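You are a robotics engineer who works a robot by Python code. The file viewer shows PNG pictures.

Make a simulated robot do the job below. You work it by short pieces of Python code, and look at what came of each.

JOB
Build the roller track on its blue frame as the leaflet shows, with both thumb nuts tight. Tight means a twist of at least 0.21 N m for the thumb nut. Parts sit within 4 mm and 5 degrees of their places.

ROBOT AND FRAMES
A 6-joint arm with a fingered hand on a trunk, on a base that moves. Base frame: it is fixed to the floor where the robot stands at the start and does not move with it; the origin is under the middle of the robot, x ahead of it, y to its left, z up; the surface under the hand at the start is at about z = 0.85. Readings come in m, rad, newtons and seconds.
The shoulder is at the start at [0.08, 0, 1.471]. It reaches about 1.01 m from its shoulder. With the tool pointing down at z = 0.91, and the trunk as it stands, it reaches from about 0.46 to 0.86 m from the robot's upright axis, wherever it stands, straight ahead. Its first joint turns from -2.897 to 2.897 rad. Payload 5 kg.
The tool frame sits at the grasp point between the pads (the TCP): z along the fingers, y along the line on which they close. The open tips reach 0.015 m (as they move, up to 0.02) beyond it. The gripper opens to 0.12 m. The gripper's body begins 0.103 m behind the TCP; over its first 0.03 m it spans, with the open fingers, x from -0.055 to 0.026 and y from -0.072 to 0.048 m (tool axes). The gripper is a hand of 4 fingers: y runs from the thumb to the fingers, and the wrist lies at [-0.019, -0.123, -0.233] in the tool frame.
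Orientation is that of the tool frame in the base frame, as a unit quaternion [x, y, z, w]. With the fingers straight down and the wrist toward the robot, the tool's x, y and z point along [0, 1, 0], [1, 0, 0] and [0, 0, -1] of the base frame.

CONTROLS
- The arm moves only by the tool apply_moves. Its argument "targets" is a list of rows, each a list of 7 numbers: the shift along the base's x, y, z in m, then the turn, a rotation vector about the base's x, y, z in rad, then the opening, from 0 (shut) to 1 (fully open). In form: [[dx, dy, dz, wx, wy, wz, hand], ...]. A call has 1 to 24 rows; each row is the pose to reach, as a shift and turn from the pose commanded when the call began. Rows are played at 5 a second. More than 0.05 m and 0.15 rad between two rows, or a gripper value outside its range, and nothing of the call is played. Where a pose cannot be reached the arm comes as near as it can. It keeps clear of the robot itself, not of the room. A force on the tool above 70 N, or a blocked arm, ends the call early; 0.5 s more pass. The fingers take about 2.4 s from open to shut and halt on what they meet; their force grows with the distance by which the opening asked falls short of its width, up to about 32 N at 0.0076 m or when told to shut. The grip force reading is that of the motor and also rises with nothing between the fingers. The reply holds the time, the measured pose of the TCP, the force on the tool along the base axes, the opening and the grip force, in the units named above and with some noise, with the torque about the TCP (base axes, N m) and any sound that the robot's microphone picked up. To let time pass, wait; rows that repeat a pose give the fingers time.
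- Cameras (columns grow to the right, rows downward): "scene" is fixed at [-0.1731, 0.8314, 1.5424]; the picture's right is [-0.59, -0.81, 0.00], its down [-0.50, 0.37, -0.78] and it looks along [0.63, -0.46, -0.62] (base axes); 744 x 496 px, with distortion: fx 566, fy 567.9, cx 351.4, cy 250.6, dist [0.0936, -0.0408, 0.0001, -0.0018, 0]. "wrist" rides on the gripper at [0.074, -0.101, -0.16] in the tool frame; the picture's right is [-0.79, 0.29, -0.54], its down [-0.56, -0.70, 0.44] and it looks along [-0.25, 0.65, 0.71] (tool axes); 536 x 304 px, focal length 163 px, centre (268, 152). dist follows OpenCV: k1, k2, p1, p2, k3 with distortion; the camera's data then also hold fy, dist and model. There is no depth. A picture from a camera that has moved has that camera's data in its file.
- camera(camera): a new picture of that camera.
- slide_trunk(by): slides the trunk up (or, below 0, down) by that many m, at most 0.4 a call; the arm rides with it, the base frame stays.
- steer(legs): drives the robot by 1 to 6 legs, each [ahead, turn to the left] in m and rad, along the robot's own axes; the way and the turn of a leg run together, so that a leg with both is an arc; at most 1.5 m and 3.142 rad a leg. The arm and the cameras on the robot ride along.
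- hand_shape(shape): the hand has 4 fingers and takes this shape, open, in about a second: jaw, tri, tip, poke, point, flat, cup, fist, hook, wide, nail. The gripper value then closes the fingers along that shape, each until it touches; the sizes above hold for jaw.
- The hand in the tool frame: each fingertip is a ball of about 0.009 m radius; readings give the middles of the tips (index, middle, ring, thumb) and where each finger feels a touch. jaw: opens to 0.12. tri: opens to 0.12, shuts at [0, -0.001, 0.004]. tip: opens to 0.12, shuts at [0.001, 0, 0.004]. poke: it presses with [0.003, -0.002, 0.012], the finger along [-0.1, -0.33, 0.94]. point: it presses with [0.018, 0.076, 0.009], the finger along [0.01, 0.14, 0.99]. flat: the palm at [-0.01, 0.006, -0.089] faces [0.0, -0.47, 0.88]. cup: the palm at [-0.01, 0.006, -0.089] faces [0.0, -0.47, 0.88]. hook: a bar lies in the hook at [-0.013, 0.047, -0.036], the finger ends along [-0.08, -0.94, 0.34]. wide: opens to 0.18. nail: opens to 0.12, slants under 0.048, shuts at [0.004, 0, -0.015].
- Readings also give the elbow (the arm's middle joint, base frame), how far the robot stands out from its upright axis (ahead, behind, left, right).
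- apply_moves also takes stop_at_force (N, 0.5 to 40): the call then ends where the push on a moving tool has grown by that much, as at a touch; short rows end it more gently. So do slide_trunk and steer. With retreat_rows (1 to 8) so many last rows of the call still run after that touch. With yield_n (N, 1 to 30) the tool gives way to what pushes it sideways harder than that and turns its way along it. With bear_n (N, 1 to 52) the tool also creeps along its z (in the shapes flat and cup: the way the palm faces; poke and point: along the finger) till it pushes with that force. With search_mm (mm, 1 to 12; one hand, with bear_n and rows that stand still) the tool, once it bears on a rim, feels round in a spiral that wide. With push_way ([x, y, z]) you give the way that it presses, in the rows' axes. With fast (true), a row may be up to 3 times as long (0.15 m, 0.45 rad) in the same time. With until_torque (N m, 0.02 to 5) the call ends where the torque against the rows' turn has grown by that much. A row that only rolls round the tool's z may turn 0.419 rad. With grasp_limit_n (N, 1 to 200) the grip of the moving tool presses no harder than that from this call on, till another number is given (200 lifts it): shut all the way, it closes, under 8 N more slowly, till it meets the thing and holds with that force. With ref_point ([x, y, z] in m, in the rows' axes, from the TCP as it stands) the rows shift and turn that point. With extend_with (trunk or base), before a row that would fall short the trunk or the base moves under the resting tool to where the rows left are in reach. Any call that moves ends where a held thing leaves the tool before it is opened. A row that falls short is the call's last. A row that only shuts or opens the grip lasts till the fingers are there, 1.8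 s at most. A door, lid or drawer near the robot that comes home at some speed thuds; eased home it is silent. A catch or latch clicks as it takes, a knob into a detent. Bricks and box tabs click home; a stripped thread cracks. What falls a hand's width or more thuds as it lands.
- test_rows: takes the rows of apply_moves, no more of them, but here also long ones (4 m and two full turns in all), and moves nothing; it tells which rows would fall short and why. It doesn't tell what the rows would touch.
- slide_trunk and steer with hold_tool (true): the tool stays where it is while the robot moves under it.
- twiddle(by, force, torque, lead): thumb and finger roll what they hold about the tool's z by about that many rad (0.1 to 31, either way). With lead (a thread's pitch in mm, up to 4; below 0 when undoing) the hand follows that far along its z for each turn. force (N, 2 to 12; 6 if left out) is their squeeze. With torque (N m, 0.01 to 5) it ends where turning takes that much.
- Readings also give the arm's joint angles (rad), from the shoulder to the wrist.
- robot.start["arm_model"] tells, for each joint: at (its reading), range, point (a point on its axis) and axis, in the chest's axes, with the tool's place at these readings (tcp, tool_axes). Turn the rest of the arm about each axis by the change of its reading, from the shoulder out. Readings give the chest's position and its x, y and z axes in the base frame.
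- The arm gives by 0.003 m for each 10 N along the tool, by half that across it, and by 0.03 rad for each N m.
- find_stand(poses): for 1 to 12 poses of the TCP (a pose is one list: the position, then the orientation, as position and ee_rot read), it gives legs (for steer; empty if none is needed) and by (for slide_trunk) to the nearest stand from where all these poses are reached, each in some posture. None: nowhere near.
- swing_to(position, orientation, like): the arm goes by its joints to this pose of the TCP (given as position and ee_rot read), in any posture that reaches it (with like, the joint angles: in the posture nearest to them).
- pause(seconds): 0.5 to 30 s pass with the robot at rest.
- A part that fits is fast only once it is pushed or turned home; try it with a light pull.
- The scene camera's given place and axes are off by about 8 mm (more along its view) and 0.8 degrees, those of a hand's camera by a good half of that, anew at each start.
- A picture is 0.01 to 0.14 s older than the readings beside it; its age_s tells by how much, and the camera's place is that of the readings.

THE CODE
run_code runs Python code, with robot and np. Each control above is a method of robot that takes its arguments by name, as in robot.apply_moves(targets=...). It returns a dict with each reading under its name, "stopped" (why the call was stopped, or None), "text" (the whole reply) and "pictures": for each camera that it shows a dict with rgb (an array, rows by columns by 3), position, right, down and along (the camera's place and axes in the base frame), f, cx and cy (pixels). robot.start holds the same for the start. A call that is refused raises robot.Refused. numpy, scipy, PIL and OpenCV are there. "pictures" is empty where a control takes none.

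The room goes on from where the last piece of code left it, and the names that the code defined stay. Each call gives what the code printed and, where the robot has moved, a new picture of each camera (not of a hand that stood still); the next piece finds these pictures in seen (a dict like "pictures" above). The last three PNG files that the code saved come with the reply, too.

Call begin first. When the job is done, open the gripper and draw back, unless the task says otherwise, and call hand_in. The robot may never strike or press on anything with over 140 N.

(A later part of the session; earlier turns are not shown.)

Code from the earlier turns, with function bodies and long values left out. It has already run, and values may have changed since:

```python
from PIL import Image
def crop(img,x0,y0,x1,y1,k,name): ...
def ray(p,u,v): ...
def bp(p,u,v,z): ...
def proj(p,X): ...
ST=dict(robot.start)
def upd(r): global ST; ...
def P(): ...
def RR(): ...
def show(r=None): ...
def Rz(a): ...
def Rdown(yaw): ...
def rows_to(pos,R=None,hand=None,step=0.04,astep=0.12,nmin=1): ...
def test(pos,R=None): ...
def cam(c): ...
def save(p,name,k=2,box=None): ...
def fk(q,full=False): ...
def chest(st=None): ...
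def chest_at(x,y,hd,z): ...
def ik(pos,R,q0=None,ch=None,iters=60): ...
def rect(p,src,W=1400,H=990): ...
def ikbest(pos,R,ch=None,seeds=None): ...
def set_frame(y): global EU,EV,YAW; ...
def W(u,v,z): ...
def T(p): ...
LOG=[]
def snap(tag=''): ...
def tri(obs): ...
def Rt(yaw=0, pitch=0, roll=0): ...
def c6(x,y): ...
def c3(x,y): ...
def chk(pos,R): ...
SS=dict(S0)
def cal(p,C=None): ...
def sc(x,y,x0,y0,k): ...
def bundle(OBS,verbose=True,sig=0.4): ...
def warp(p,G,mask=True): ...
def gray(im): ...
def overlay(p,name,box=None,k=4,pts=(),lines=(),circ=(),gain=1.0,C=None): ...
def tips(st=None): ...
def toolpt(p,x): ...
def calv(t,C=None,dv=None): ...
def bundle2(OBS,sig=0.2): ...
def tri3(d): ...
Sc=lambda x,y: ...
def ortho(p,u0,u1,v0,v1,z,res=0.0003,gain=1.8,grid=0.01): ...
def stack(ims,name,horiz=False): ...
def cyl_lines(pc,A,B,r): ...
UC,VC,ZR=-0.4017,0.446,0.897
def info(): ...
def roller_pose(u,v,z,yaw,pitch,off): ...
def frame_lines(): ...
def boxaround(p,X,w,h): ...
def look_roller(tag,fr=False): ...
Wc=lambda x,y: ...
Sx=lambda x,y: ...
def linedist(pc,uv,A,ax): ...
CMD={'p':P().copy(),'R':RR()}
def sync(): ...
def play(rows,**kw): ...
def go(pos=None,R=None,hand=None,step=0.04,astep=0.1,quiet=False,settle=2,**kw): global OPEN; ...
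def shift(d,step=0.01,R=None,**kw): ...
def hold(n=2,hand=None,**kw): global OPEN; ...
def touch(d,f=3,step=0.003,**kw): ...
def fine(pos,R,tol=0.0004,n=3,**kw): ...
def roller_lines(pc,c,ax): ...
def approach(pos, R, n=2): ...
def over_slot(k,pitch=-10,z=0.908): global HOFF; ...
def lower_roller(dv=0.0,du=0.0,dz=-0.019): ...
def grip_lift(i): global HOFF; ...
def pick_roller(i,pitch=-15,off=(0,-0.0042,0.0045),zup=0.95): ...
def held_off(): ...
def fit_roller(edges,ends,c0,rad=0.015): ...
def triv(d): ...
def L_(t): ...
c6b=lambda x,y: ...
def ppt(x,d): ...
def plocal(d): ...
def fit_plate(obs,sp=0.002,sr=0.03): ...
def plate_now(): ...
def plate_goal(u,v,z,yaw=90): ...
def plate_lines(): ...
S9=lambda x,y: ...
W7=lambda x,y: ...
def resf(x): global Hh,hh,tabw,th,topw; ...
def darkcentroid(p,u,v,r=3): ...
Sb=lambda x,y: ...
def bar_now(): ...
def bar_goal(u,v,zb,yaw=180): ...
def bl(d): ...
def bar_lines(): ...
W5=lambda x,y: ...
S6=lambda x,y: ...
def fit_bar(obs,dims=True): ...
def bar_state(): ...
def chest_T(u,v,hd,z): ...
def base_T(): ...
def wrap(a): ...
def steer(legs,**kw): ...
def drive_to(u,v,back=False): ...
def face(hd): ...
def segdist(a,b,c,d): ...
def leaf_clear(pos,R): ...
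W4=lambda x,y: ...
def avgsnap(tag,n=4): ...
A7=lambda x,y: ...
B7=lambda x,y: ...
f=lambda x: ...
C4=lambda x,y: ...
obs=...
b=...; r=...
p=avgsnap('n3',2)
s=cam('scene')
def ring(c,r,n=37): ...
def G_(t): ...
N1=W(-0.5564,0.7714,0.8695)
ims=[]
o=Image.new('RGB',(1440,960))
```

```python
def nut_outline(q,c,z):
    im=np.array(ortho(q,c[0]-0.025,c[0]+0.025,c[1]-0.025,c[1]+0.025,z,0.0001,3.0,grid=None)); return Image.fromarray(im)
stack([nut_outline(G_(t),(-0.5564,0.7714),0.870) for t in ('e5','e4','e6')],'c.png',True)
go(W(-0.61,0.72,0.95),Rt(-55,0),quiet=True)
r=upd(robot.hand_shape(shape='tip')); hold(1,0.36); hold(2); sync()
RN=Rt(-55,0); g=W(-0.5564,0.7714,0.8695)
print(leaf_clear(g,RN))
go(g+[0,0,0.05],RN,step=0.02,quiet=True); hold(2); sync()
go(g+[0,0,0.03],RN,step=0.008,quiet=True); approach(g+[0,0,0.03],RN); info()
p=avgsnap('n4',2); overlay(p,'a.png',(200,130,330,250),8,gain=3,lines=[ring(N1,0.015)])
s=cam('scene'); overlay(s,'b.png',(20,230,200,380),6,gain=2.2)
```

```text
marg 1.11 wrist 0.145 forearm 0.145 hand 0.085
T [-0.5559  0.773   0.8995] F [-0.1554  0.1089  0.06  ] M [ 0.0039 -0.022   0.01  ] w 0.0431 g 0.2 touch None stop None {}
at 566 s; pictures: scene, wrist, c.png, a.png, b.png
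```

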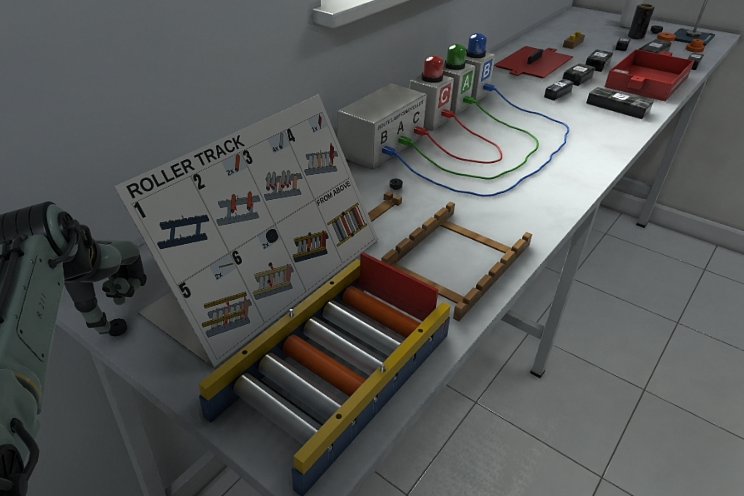

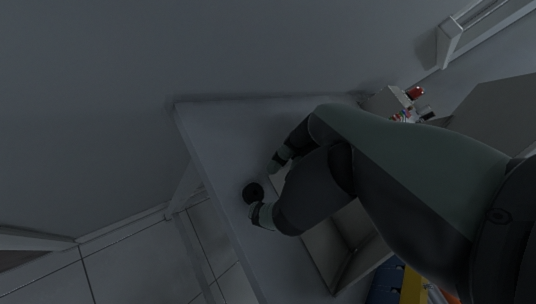

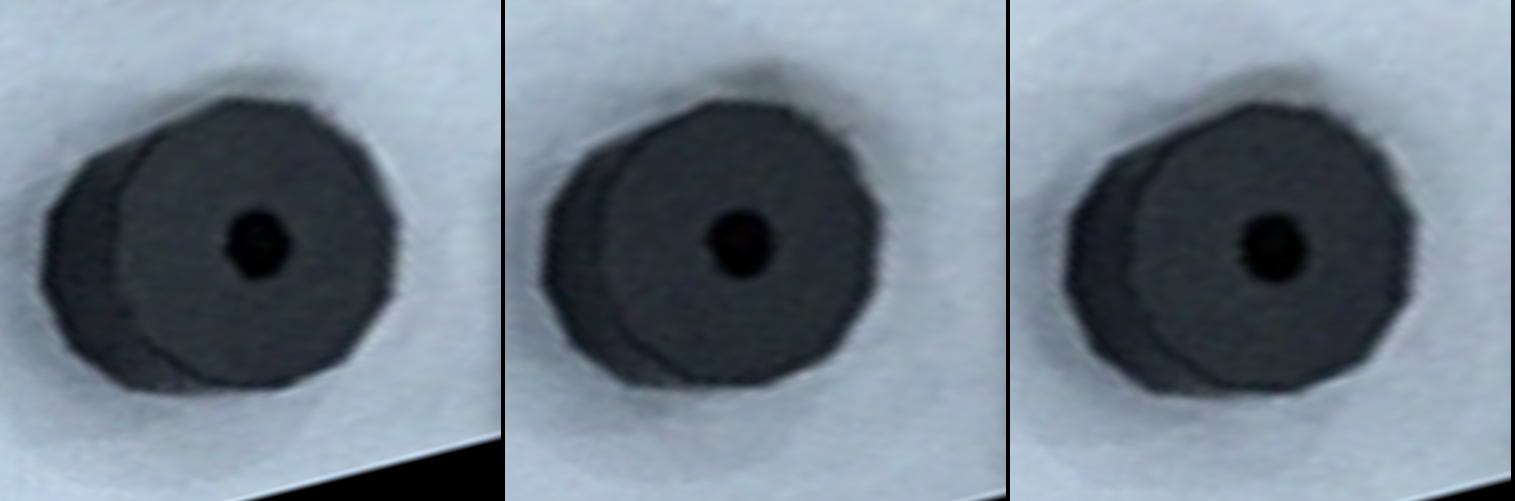

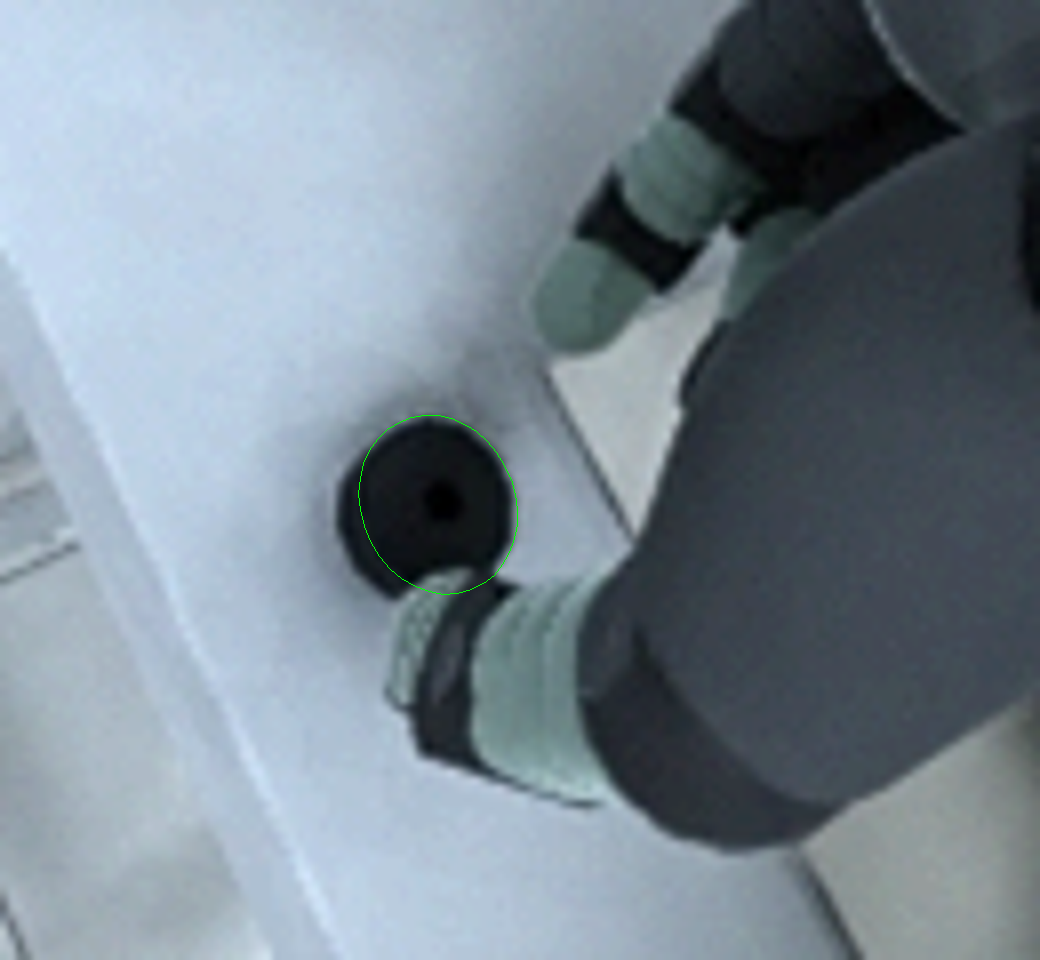

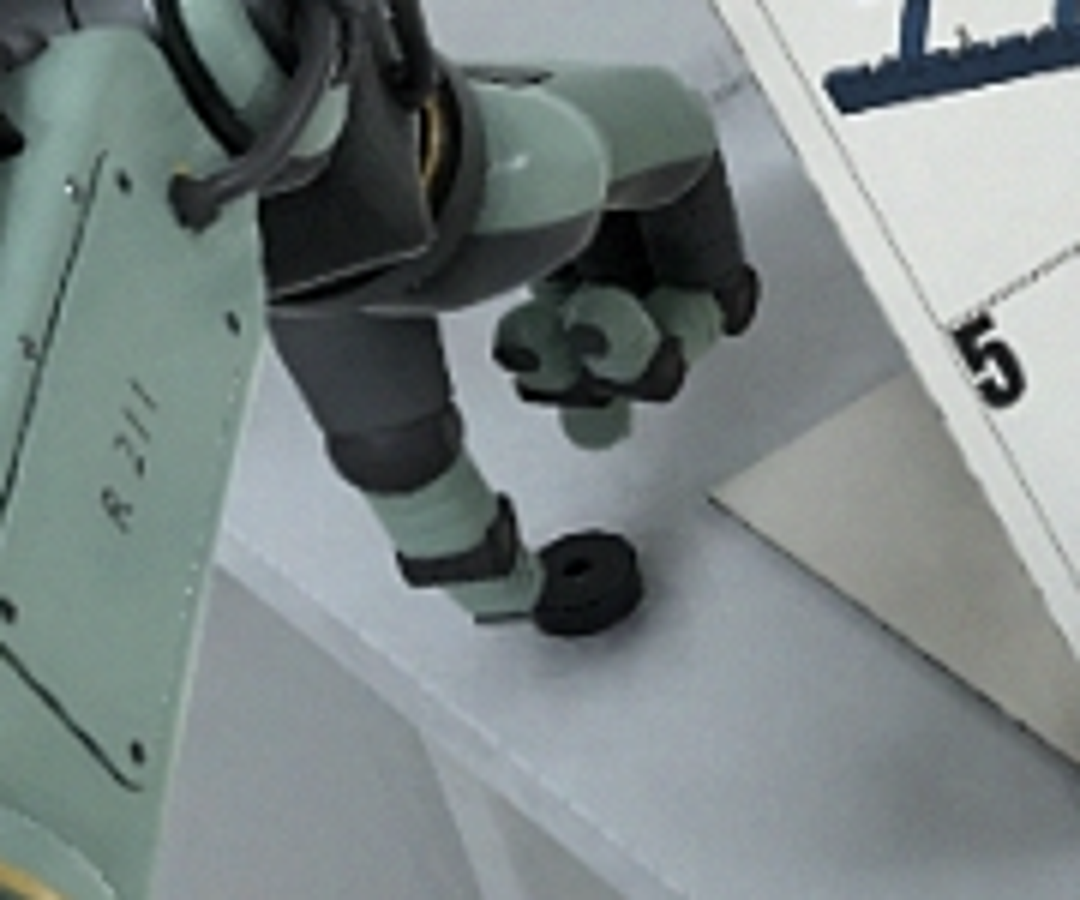

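```python
RN=Rt(-65,0); N1=W(-0.5558,0.7716,0.870); g=N1-RN.apply([0.0007,0,0])+[0,0,-0.0012]
print(leaf_clear(g,RN))
go(g+[0,0,0.022],RN,step=0.006,astep=0.06,quiet=True); hold(2); sync()
go(g+[0,0,0.010],RN,step=0.004,quiet=True,stop_at_force=4); approach(g+[0,0,0.010],RN,1)
r=touch(g-CMD['p'],3,0.0015); hold(2); info(); print('left',T(g-P()))
p=avgsnap('n5',2); overlay(p,'a.png',(200,130,330,250),8,gain=3,lines=[ring(N1,0.0145)])
```

```text
marg 1.05 wrist 0.153 forearm 0.153 hand 0.090
T [-0.5558  0.7722  0.8695] F [ 0.2692 -0.0072  0.21  ] M [-0.0018 -0.0412  0.02  ] w 0.0431 g 0.0 touch None stop None {}
left [ 0.0003 -0.0012 -0.0007]
at 574 s; pictures: scene, wrist, a.png
```

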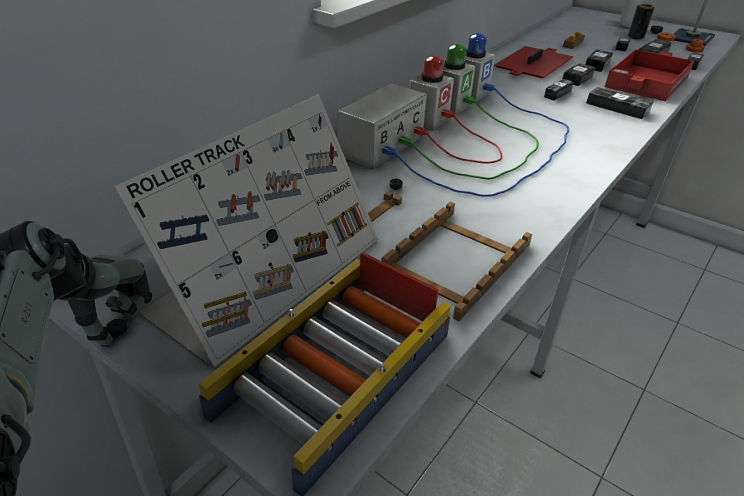

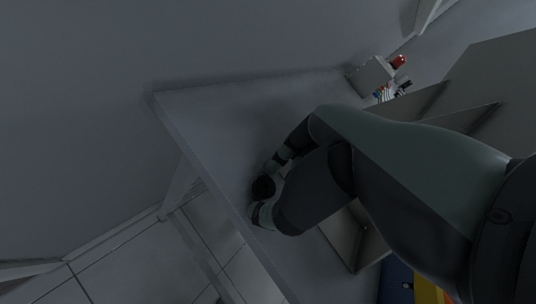

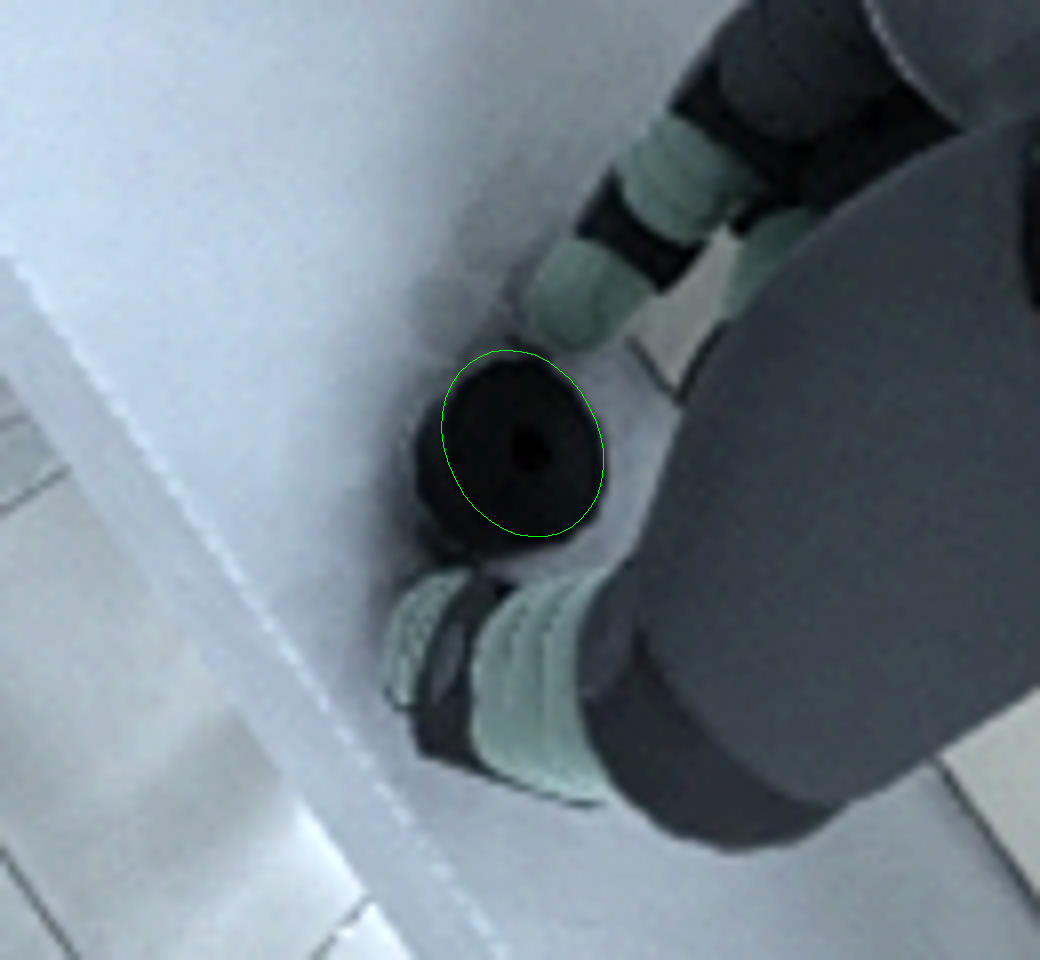

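```python
c=bp(cal(p),*sc(530,451,200,130,8),0.870); print(T(c),RR().inv().apply(c-P()))
e=RR().inv().apply(c-P()); shift(RR().apply([e[0]-0.0007+0.0005,e[1],0])+[0,0,-0.0005],quiet=True); hold(2); info()
hold(1,0.0,grasp_limit_n=12); hold(4); info(); print(ST['fingertips'])
p=avgsnap('n6',2); overlay(p,'a.png',(220,150,310,230),10,gain=4); NG=dict(pos=P(),R=RR())
shift([0,0,0.04],step=0.006); hold(2); info()
p=avgsnap('n7',2); overlay(p,'b.png',(220,150,310,230),10,gain=4)
s=cam('scene'); overlay(s,'c.png',(50,260,170,360),9,gain=2.2)
```

```text
[-0.5562  0.77    0.87  ] [-0.0018 -0.0013 -0.0005]
T [-0.556   0.7693  0.8692] F [ 0.129  -0.3724 -0.26  ] M [-0.0259  0.0182 -0.02  ] w 0.0431 g 0.1 touch None stop None {}
T [-0.556   0.7693  0.8691] F [-0.3453 -0.2832  0.53  ] M [-0.022  -0.0039 -0.04  ] w 0.0243 g 11.9 touch [[0.0014, 0.0136, 0.005], None, None, [0.0011, -0.0154, 0.0027]] stop None {}
[[0.0012, 0.0181, 0.0053], [-0.0113, -0.0038, -0.0688], [-0.0329, -0.0059, -0.0766], [-0.0001, -0.0211, 0.0032]]
T [-0.556   0.7695  0.9093] F [ 0.1907 -0.0255 -0.07  ] M [0.0363 0.0518 0.06  ] w 0.0243 g 12.0 touch [[0.0003, 0.0129, 0.0046], None, None, [0.001, -0.0149, 0.0019]] stop None {}
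T [-0.5559  0.7696  0.9093] F [ 0.1276 -0.132  -0.24  ] M [ 0.0259 -0.0182  0.06  ] w 0.0243 g 11.8 touch [[0.0021, 0.0133, 0.0047], None, None, [0.0015, -0.0148, 0.0036]] stop None {}
at 581 s; pictures: scene, wrist, a.png, b.png, c.png
```

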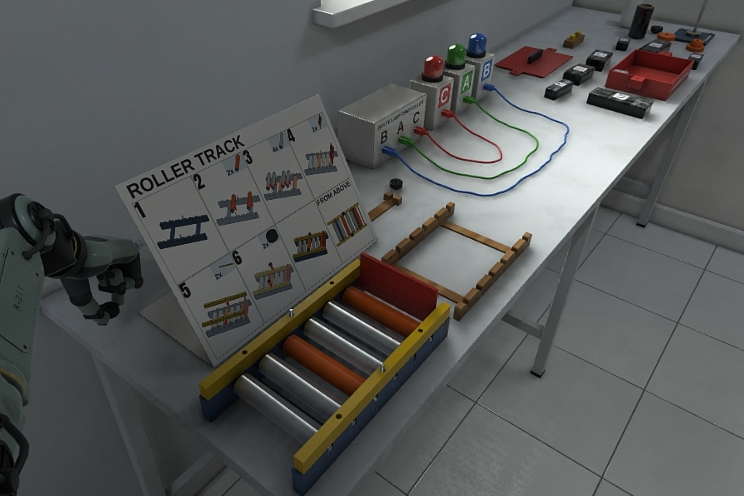

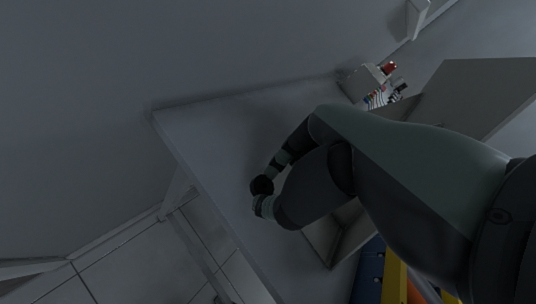

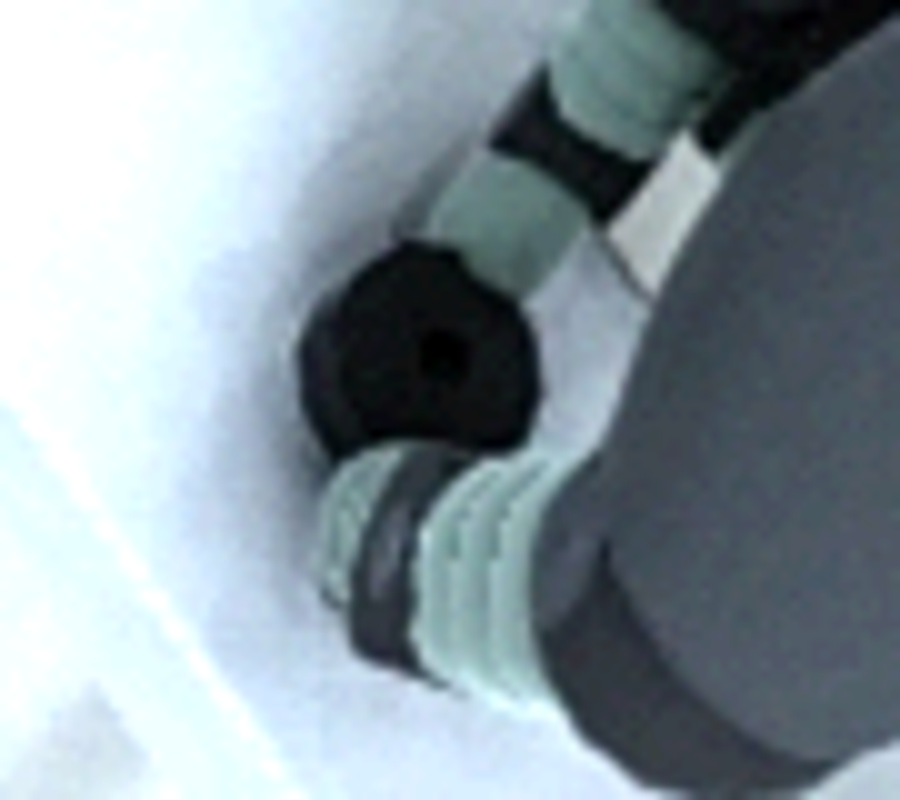

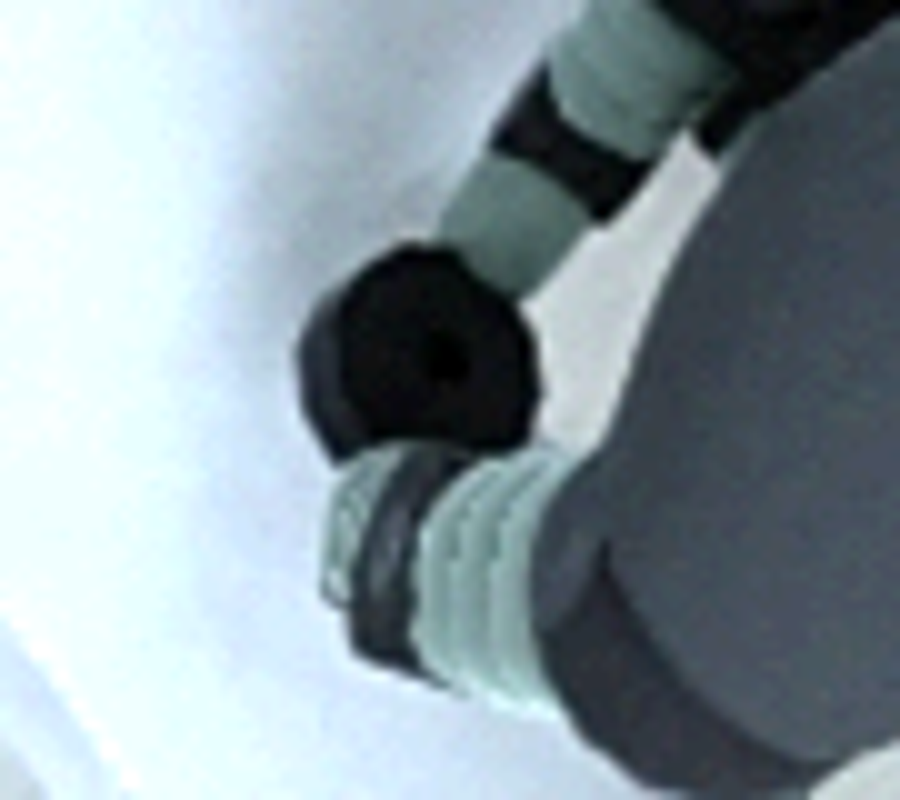

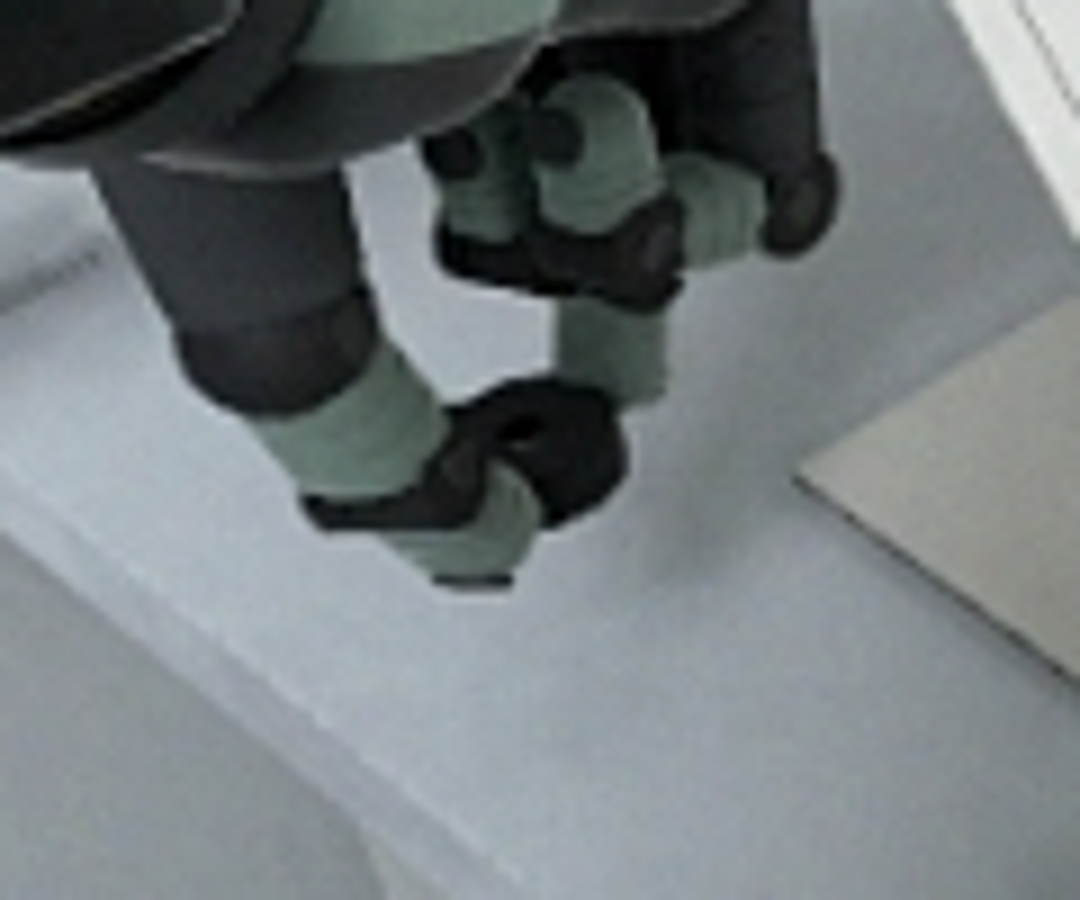

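```python
import inspect
print(ST['text'])
print(T(P()), base_T())
```

```text
clock: 580.8
position: [0.5787, 0.7526, 0.9093]
ee_rot: [0.935, 0.356, -0.002, 0.002]
contact_force: [0.2, -0.1, 0.3]
mean force: [-0.09, -0.16, -0.24]
moment: [-0.01, -0.03, 0.06]
width: 0.0243
grip_force: 11.8
shape: tip
fingertips: [[0.0012, 0.0181, 0.0053], [-0.0113, -0.0038, -0.0688], [-0.0329, -0.0059, -0.0766], [-0.0001, -0.0211, 0.0032]]
touch: [[0.0021, 0.0133, 0.0047], -, -, [0.0015, -0.0148, 0.0036]]
joint angles: [-0.283, 0.188, 0.0, 1.435, -0.358, -1.073, 0.609]
elbow: [0.1574, 0.9422, 1.1644]
joints allow a turn about the tool's z of: [1.571, -2.094]
trunk travel left (down, up): [-0.834, 0.006]
robot x, y, heading: [-0.0164, 1.0213, -0.601]
stands out: [0.696, 0.296, 0.338, 0.338]
chest position: [-0.0167, 1.0212, 1.5553]
chest axes: [[0.8249, -0.5652, -0.0001], [0.5652, 0.8249, 0.0], [0.0001, 0.0, 1.0]]
[-0.5559  0.7696  0.9093] (np.float64(-0.9834201345266822), np.float64(0.27605703940947135), np.float64(-51.034763487362476))
at 581 s; pictures: none, as the robot has not moved
```

```python
R0=Rt(-65,0)
path=[(-0.5559,0.7696,0.96),(-0.64,0.73,0.98),(-0.64,0.60,0.99),(-0.58,0.50,1.0),(-0.45,0.50,1.0),(UC,0.532,0.98),(UC,0.532,0.94)]
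for yaw in (-65,-75,-90):
  for p in path:
    print(yaw,p,leaf_clear(W(*p),Rt(yaw,0)),chk(W(*p),Rt(yaw,0)))
print(T(np.array([-0.1731,0.8314,1.5424])))
```

```text
-65 (-0.5559, 0.7696, 0.96) marg 0.80 wrist 0.174 forearm 0.174 hand 0.059 (np.float64(0.8), array([-0.8546,  0.4209,  1.1633]), array([-0.6591,  0.7   ,  1.193 ]))
-65 (-0.64, 0.73, 0.98) marg 0.66 wrist 0.267 forearm 0.267 hand 0.125 (np.float64(0.66), array([-0.901 ,  0.3638,  1.1487]), array([-0.7432,  0.6604,  1.213 ]))
-65 (-0.64, 0.6, 0.99) marg 0.42 wrist 0.335 forearm 0.335 hand 0.174 (np.float64(0.42), array([-0.9628,  0.2781,  1.1514]), array([-0.7432,  0.5304,  1.223 ]))
-65 (-0.58, 0.5, 1.0) marg 0.37 wrist 0.374 forearm 0.374 hand 0.222 (np.float64(0.37), array([-0.9877,  0.2967,  1.153 ]), array([-0.6832,  0.4304,  1.233 ]))
-65 (-0.45, 0.5, 1.0) marg 0.66 wrist 0.334 forearm 0.334 hand 0.222 (np.float64(0.66), array([-0.8723,  0.3398,  1.1496]), array([-0.5532,  0.4304,  1.233 ]))
-65 (-0.4017, 0.532, 0.98) marg 0.81 wrist 0.293 forearm 0.293 hand 0.208 (np.float64(0.81), array([-0.8259,  0.3571,  1.1589]), array([-0.5049,  0.4624,  1.213 ]))
-65 (-0.4017, 0.532, 0.94) marg 0.92 wrist 0.274 forearm 0.274 hand 0.191 (np.float64(0.92), array([-0.8296,  0.3559,  1.158 ]), array([-0.5049,  0.4624,  1.173 ]))
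-75 (-0.5559, 0.7696, 0.96) marg 0.72 wrist 0.180 forearm 0.180 hand 0.061 (np.float64(0.72), array([-0.8534,  0.4317,  1.1663]), array([-0.6696,  0.719 ,  1.193 ]))
-75 (-0.64, 0.73, 0.98) marg 0.57 wrist 0.271 forearm 0.271 hand 0.128 (np.float64(0.57), array([-0.8977,  0.3755,  1.1502]), array([-0.7537,  0.6794,  1.213 ]))
-75 (-0.64, 0.6, 0.99) marg 0.44 wrist 0.331 forearm 0.331 hand 0.176 (np.float64(0.44), array([-0.9541,  0.2819,  1.1502]), array([-0.7537,  0.5494,  1.223 ]))
-75 (-0.58, 0.5, 1.0) marg 0.37 wrist 0.365 forearm 0.365 hand 0.224 (np.float64(0.37), array([-0.986 ,  0.2907,  1.1532]), array([-0.6937,  0.4494,  1.233 ]))
-75 (-0.45, 0.5, 1.0) marg 0.65 wrist 0.319 forearm 0.319 hand 0.222 (np.float64(0.65), array([-0.8772,  0.3411,  1.1491]), array([-0.5637,  0.4494,  1.233 ]))
-75 (-0.4017, 0.532, 0.98) marg 0.80 wrist 0.277 forearm 0.277 hand 0.207 (np.float64(0.8), array([-0.8307,  0.3606,  1.1581]), array([-0.5154,  0.4814,  1.213 ]))
-75 (-0.4017, 0.532, 0.94) marg 0.92 wrist 0.257 forearm 0.257 hand 0.191 (np.float64(0.92), array([-0.8345,  0.3591,  1.1571]), array([-0.5154,  0.4814,  1.173 ]))
-90 (-0.5559, 0.7696, 0.96) marg 0.60 wrist 0.186 forearm 0.186 hand 0.063 (np.float64(0.6), array([-0.8483,  0.4536,  1.1738]), array([-0.6788,  0.7501,  1.193 ]))
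-90 (-0.64, 0.73, 0.98) marg 0.43 wrist 0.274 forearm 0.274 hand 0.132 (np.float64(0.43), array([-0.8912,  0.3989,  1.1542]), array([-0.7629,  0.7105,  1.213 ]))
-90 (-0.64, 0.6, 0.99) marg 0.47 wrist 0.320 forearm 0.320 hand 0.180 (np.float64(0.47), array([-0.9391,  0.2971,  1.1479]), array([-0.7629,  0.5805,  1.223 ]))
-90 (-0.58, 0.5, 1.0) marg 0.39 wrist 0.347 forearm 0.347 hand 0.226 (np.float64(0.39), array([-0.974 ,  0.2884,  1.1516]), array([-0.7029,  0.4805,  1.233 ]))
-90 (-0.45, 0.5, 1.0) marg 0.66 wrist 0.294 forearm 0.294 hand 0.221 (np.float64(0.66), array([-0.8761,  0.3459,  1.1494]), array([-0.5729,  0.4805,  1.233 ]))
-90 (-0.4017, 0.532, 0.98) marg 0.75 wrist 0.250 forearm 0.250 hand 0.205 (np.float64(0.75), array([-0.8303,  0.3687,  1.159 ]), array([-0.5246,  0.5125,  1.213 ]))
-90 (-0.4017, 0.532, 0.94) marg 0.86 wrist 0.230 forearm 0.230 hand 0.188 (np.float64(0.86), array([-0.8338,  0.367 ,  1.158 ]), array([-0.5246,  0.5125,  1.173 ]))
[-0.8462  0.0716  1.5424]
at 581 s; pictures: none, as the robot has not moved
```

```python
for p in [(-0.565,0.7696,0.96),(-0.64,0.73,0.985),(-0.63,0.60,0.995),(-0.52,0.53,1.0),(UC,0.532,0.985)]:
    go(W(*p),R0,step=0.025,quiet=True)
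    print(T(P()),ST['width'],ST['stopped'])
hold(2); sync(); approach(W(UC,0.532,0.975),R0)
info()
s=avgsnap('n1_above',3)
print(type(s), s.keys() if hasattr(s,'keys') else s)
```

```text
[-0.5663  0.7706  0.9616] 0.0243 None
[-0.6406  0.7308  0.9855] 0.0231 None
[-0.6297  0.6006  0.9949] 0.0231 None
[-0.5202  0.5329  1.0008] 0.0231 None
[-0.4007  0.5316  0.9843] 0.0236 None
T [-0.404   0.5329  0.9747] F [-0.0049  0.0536 -0.13  ] M [ 0.0106 -0.0345  0.01  ] w 0.0237 g 12.2 touch [[0.0014, 0.0134, 0.0043], None, None, [0.0011, -0.0146, 0.0029]] stop None {}
<class 'dict'> dict_keys(['position', 'right', 'down', 'along', 'f', 'cx', 'cy', 'age_s', 'rgb', 'tag', 'pos', 'R'])
at 594 s; pictures: scene, wrist
```

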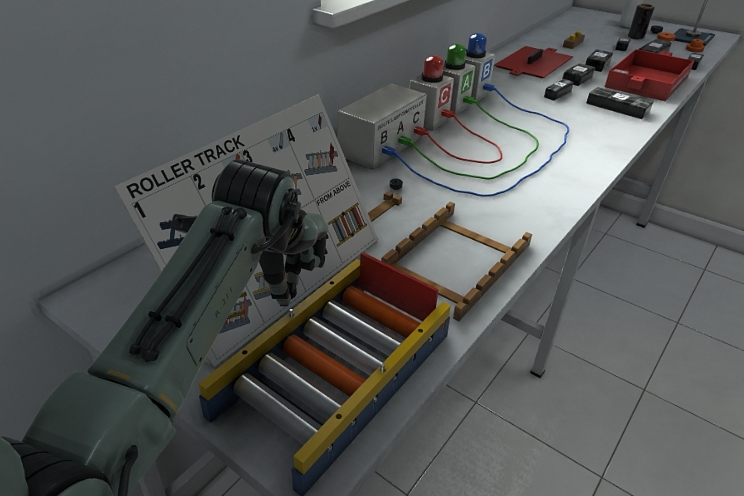

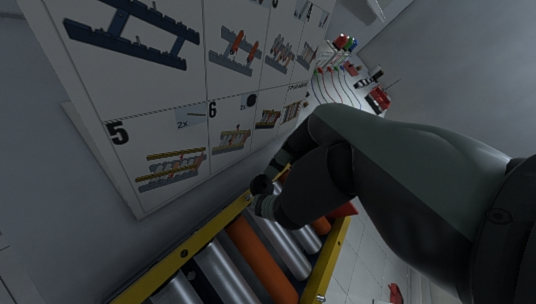

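```python
sw=s
sc_=cam('scene')
print(sc_.keys())
tcp=P()
stud=W(UC,0.532,0.931)
def nutlines(c,ztop):
    return [ring(W(c[0],c[1],ztop),0.0145), ring(W(c[0],c[1],ztop-0.011),0.0145), ring(W(c[0],c[1],ztop),0.0035)]
t=T(tcp)
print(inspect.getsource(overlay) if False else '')
overlay(sw,'a.png',box=(215,155,305,225),k=10,pts=[stud,W(UC,0.532,0.920),tcp],gain=2.5)
overlay(sc_,'b.png',box=(250,260,330,340),k=10,pts=[stud,W(UC,0.532,0.920),tcp],gain=2.5)
```

```text
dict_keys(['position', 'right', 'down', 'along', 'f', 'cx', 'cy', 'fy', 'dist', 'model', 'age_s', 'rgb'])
at 594 s; pictures: a.png, b.png
```

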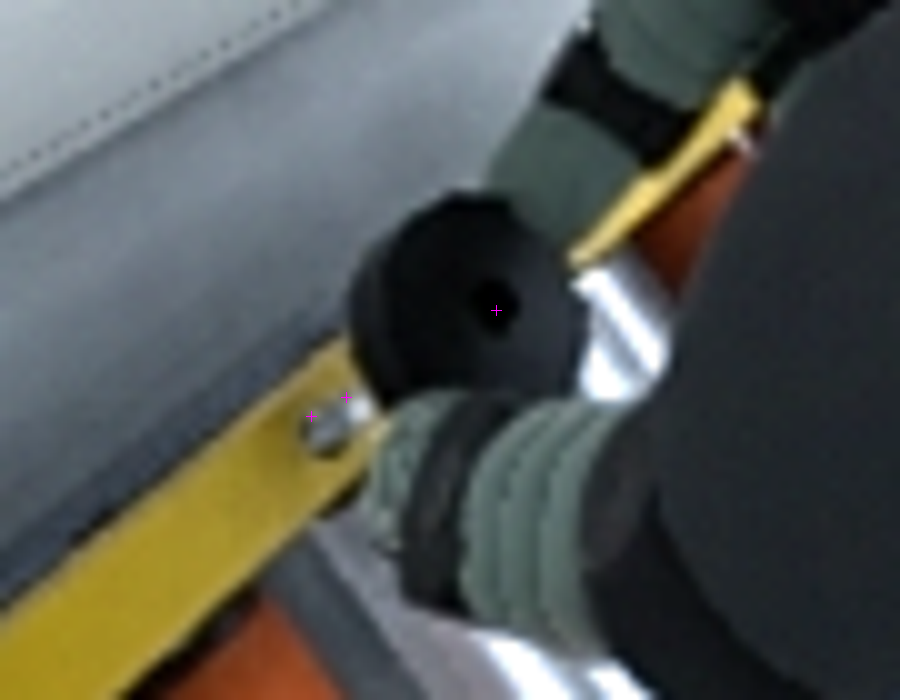

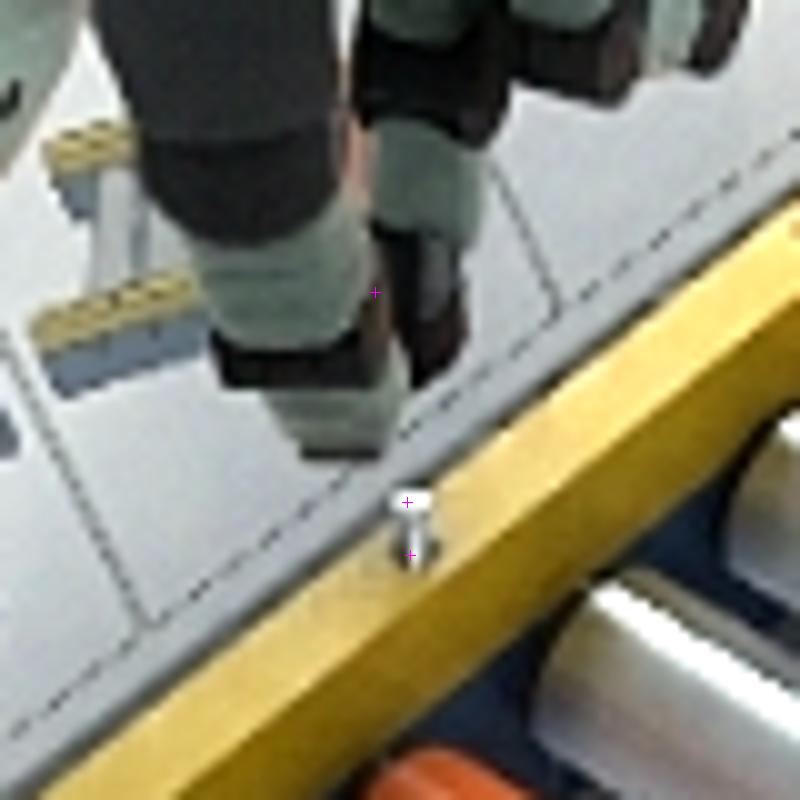

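```python
pc=cal(sw)
for (x,y,z) in [(326,432,0.920),(360,408,0.931)]:
    print(T(bp(pc,*sc(x,y,215,155,10),z)))
views={}
for yaw in (-100,-35):
    print(chk(W(UC,0.532,0.98),Rt(yaw,0)),leaf_clear(W(UC,0.532,0.98),Rt(yaw,0)))
for yaw in (-100,-35):
    go(W(UC,0.532,0.982),Rt(yaw,0),quiet=True); hold(2); sync()
    views[yaw]=avgsnap('st%d'%yaw,3)
    info()
ims=[]
for yaw in (-100,-35):
    overlay(views[yaw],'v%d.png'%yaw,box=(215,155,305,225),k=10,pts=[stud,W(UC,0.532,0.920),views[yaw]['pos']],gain=2.5)
```

```text
[-0.4012  0.5289  0.92  ]
[-0.4009  0.5296  0.931 ]
(np.float64(0.69), array([-0.8252,  0.3765,  1.1611]), array([-0.5262,  0.5342,  1.213 ])) marg 0.69 wrist 0.231 forearm 0.231 hand 0.203
(np.float64(0.67), array([-0.7888,  0.3527,  1.1694]), array([-0.4563,  0.4202,  1.213 ])) marg 0.67 wrist 0.334 forearm 0.334 hand 0.207
T [-0.4     0.5315  0.984 ] F [-0.3494  0.4381  0.14  ] M [-0.0124 -0.0067 -0.02  ] w 0.0237 g 12.2 touch [[0.0008, 0.0128, 0.0054], None, None, [0.001, -0.0142, 0.0028]] stop None {}
T [-0.4023  0.5322  0.982 ] F [ 0.6105 -0.1924 -0.57  ] M [ 0.0316  0.001  -0.02  ] w 0.0237 g 11.4 touch [[0.0008, 0.0129, 0.0055], None, None, [0.0007, -0.0154, 0.0032]] stop None {}
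at 602 s; pictures: scene, wrist, v-100.png, v-35.png
```

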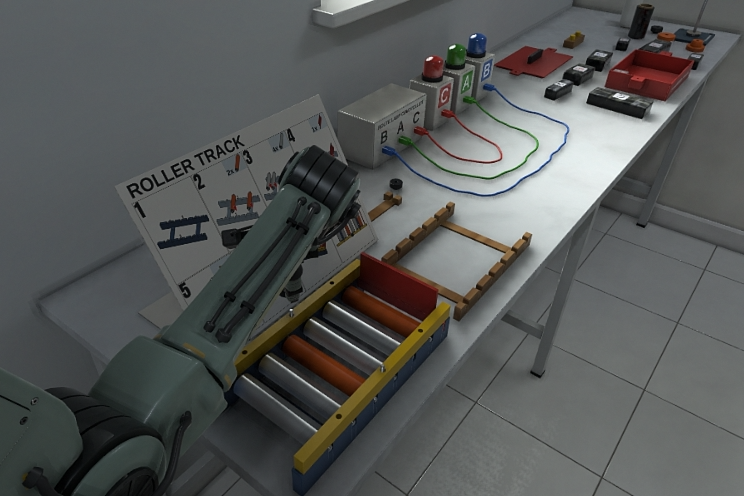

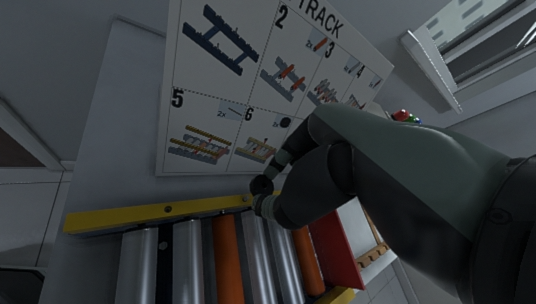

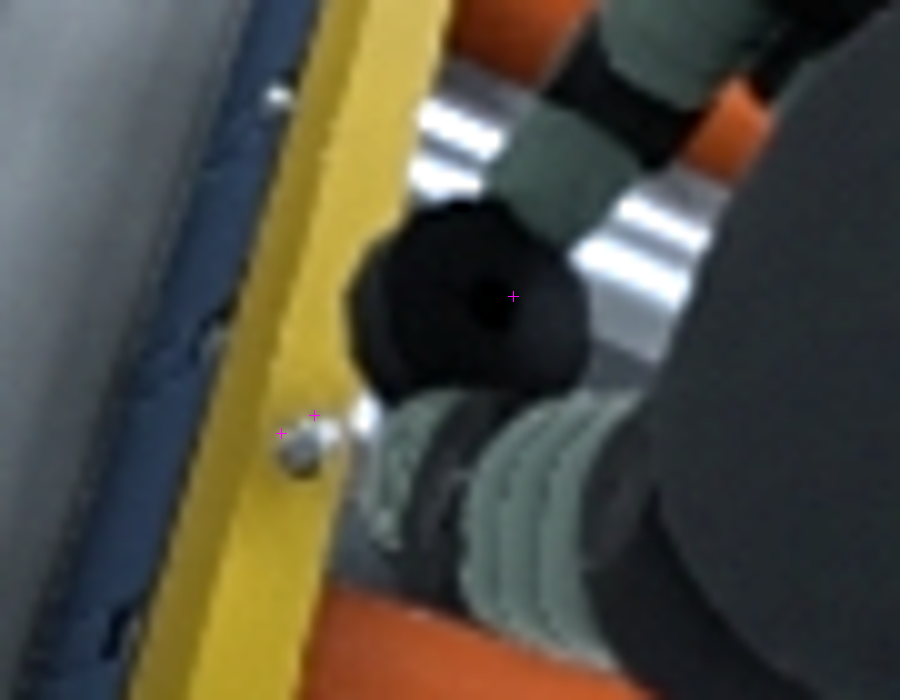

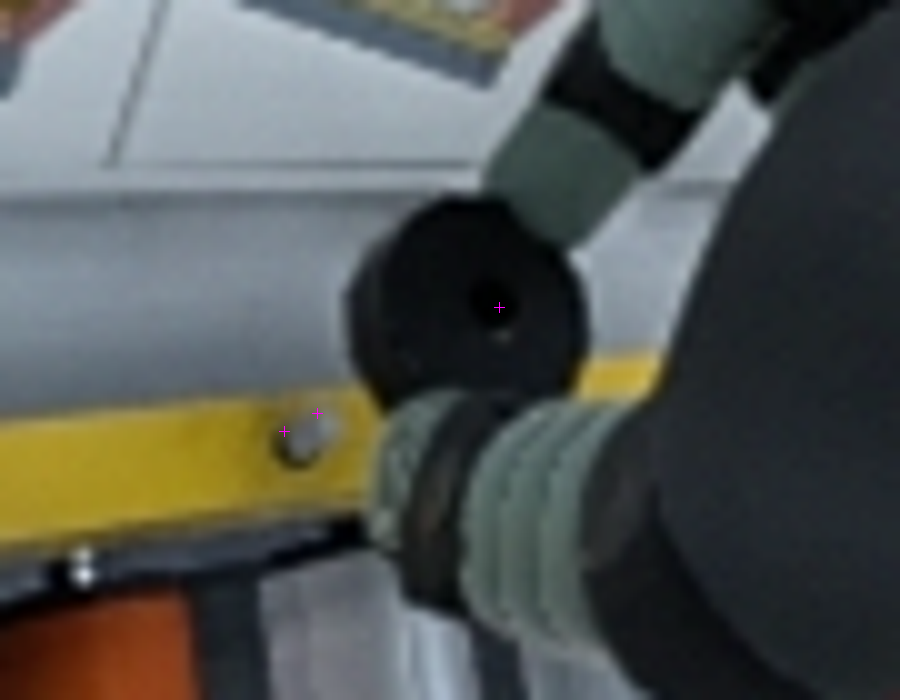

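```python
obs=[(sw,(326,432),(360,408)),(views[-100],(299,454),(326,432)),(views[-35],(298,441),(324,424))]
from scipy.optimize import least_squares
for p,b,t in obs:
    pc=cal(p)
    print(T(bp(pc,*sc(*b,215,155,10),0.920)),T(bp(pc,*sc(*t,215,155,10),0.931)))
def res(x):
    r=[]
    for p,b,t in obs:
        pc=cal(p)
        for px,z in ((b,0.920),(t,0.931)):
            q=np.array(proj(pc,W(x[0],x[1],z))).ravel()[:2]+x[2:4]
            r+=list(q-np.array(sc(*px,215,155,10)))
    return r
o=least_squares(res,[UC,0.532,0,0]); print(o.x,np.round(o.fun,2))
print(tips())
tp=tips()
overlay(views[-35],'a.png',box=(215,155,305,225),k=10,pts=[tp[0],tp[3],P()],gain=2.5)
sc_=cam('scene')
overlay(sc_,'b.png',box=(255,255,335,335),k=10,pts=[tp[0],tp[3],P(),stud],gain=2.5)
```

```text
[-0.4012  0.5289  0.92  ] [-0.4009  0.5296  0.931 ]
[-0.4038  0.5286  0.92  ] [-0.4034  0.5297  0.931 ]
[-0.3997  0.5304  0.92  ] [-0.4009  0.5304  0.931 ]
[-0.4029  0.5324  1.9347  1.1465] [-0.26 -0.15 -0.18  0.34 -0.19 -0.28  0.35  0.14 -0.19  0.05  0.47 -0.1 ]
[[0.4126 0.533  0.9767]
 [0.3886 0.5284 1.0509]
 [0.3805 0.5082 1.0602]
 [0.3751 0.5443 0.9788]]
at 602 s; pictures: a.png, b.png
```

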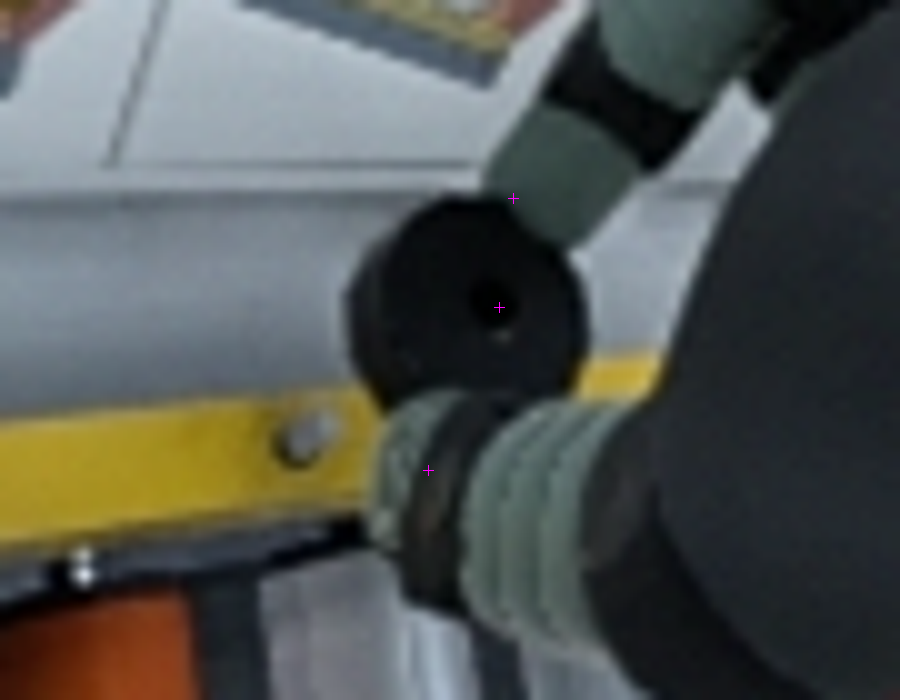

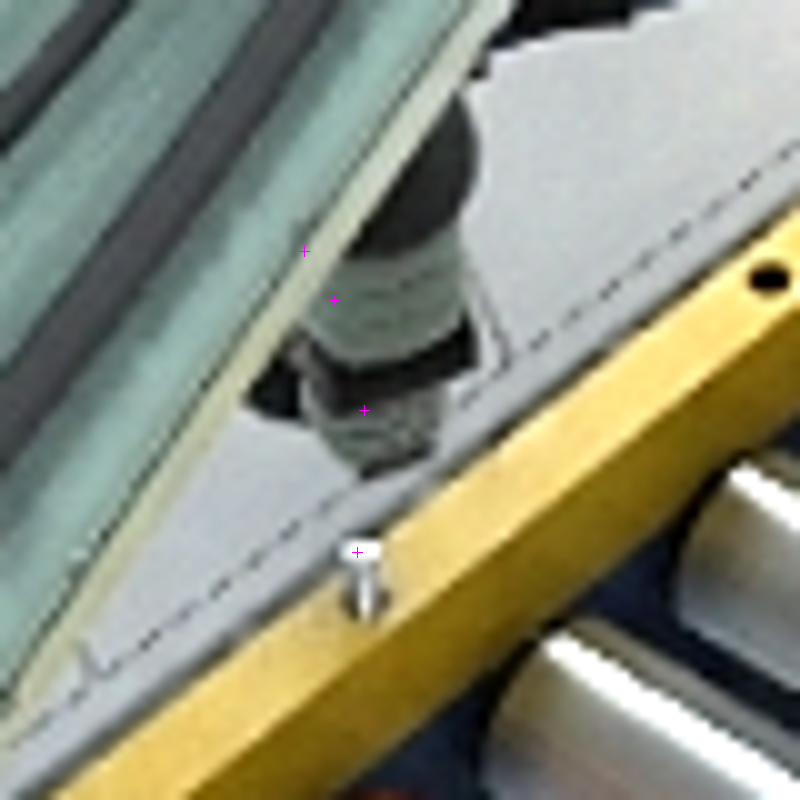

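```python
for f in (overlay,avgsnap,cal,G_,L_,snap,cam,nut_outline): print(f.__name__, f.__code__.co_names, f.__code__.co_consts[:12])
p=views[-35]
Rm=p['R']; Rm=Rm.as_matrix() if hasattr(Rm,'as_matrix') else np.array(Rm)
print('raw cam in tool',Rm.T@(np.array(p['position'])-p['pos']), Rm.T@np.array(p['along']))
pc=cal(p); print('cal cam in tool',Rm.T@(np.array(pc['position'])-p['pos']), Rm.T@np.array(pc['along']))
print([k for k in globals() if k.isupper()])
go(W(UC,0.532,0.982),Rt(-52,0),quiet=True); hold(2); sync()
fr=[cam('scene') for i in range(4)]
sc_=dict(fr[0]); sc_['rgb']=np.mean([f['rgb'] for f in fr],0).astype(np.uint8)
tp=tips(); t=T(P())
overlay(sc_,'b.png',box=(260,260,325,325),k=13,pts=[tp[0],tp[3],P(),stud],lines=[],gain=3)
```

```text
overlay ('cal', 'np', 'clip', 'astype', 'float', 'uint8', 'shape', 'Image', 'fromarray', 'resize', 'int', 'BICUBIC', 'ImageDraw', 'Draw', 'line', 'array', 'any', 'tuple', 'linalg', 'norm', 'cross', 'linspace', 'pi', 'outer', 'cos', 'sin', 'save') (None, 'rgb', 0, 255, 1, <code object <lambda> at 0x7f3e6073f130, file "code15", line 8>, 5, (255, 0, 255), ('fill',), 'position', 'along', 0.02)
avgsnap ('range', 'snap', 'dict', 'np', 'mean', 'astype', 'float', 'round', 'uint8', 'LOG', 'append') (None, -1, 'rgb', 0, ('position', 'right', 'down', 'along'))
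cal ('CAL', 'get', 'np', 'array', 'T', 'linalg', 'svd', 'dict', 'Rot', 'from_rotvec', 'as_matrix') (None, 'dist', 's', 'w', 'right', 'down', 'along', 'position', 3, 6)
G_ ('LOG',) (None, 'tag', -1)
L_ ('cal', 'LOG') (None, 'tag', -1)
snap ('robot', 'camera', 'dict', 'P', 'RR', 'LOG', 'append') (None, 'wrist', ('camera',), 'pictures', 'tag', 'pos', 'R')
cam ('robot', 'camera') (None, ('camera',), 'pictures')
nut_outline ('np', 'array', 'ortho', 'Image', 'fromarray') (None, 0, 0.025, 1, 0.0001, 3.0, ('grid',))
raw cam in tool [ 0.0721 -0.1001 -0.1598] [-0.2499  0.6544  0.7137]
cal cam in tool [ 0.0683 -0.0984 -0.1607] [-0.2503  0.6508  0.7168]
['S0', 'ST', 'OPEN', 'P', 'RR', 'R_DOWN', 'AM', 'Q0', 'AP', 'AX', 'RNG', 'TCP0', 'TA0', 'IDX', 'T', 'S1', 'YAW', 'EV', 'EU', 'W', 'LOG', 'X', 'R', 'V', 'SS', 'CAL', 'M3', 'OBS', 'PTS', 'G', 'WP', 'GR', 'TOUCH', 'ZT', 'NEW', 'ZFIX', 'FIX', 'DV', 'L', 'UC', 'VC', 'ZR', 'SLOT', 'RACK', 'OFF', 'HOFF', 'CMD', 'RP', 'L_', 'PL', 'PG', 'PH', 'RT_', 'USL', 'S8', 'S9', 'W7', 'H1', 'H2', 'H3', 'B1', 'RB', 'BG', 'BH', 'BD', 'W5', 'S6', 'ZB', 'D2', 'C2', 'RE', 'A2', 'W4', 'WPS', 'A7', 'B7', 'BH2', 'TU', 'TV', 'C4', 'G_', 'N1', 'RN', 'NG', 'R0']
at 604 s; pictures: scene, wrist, b.png
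```

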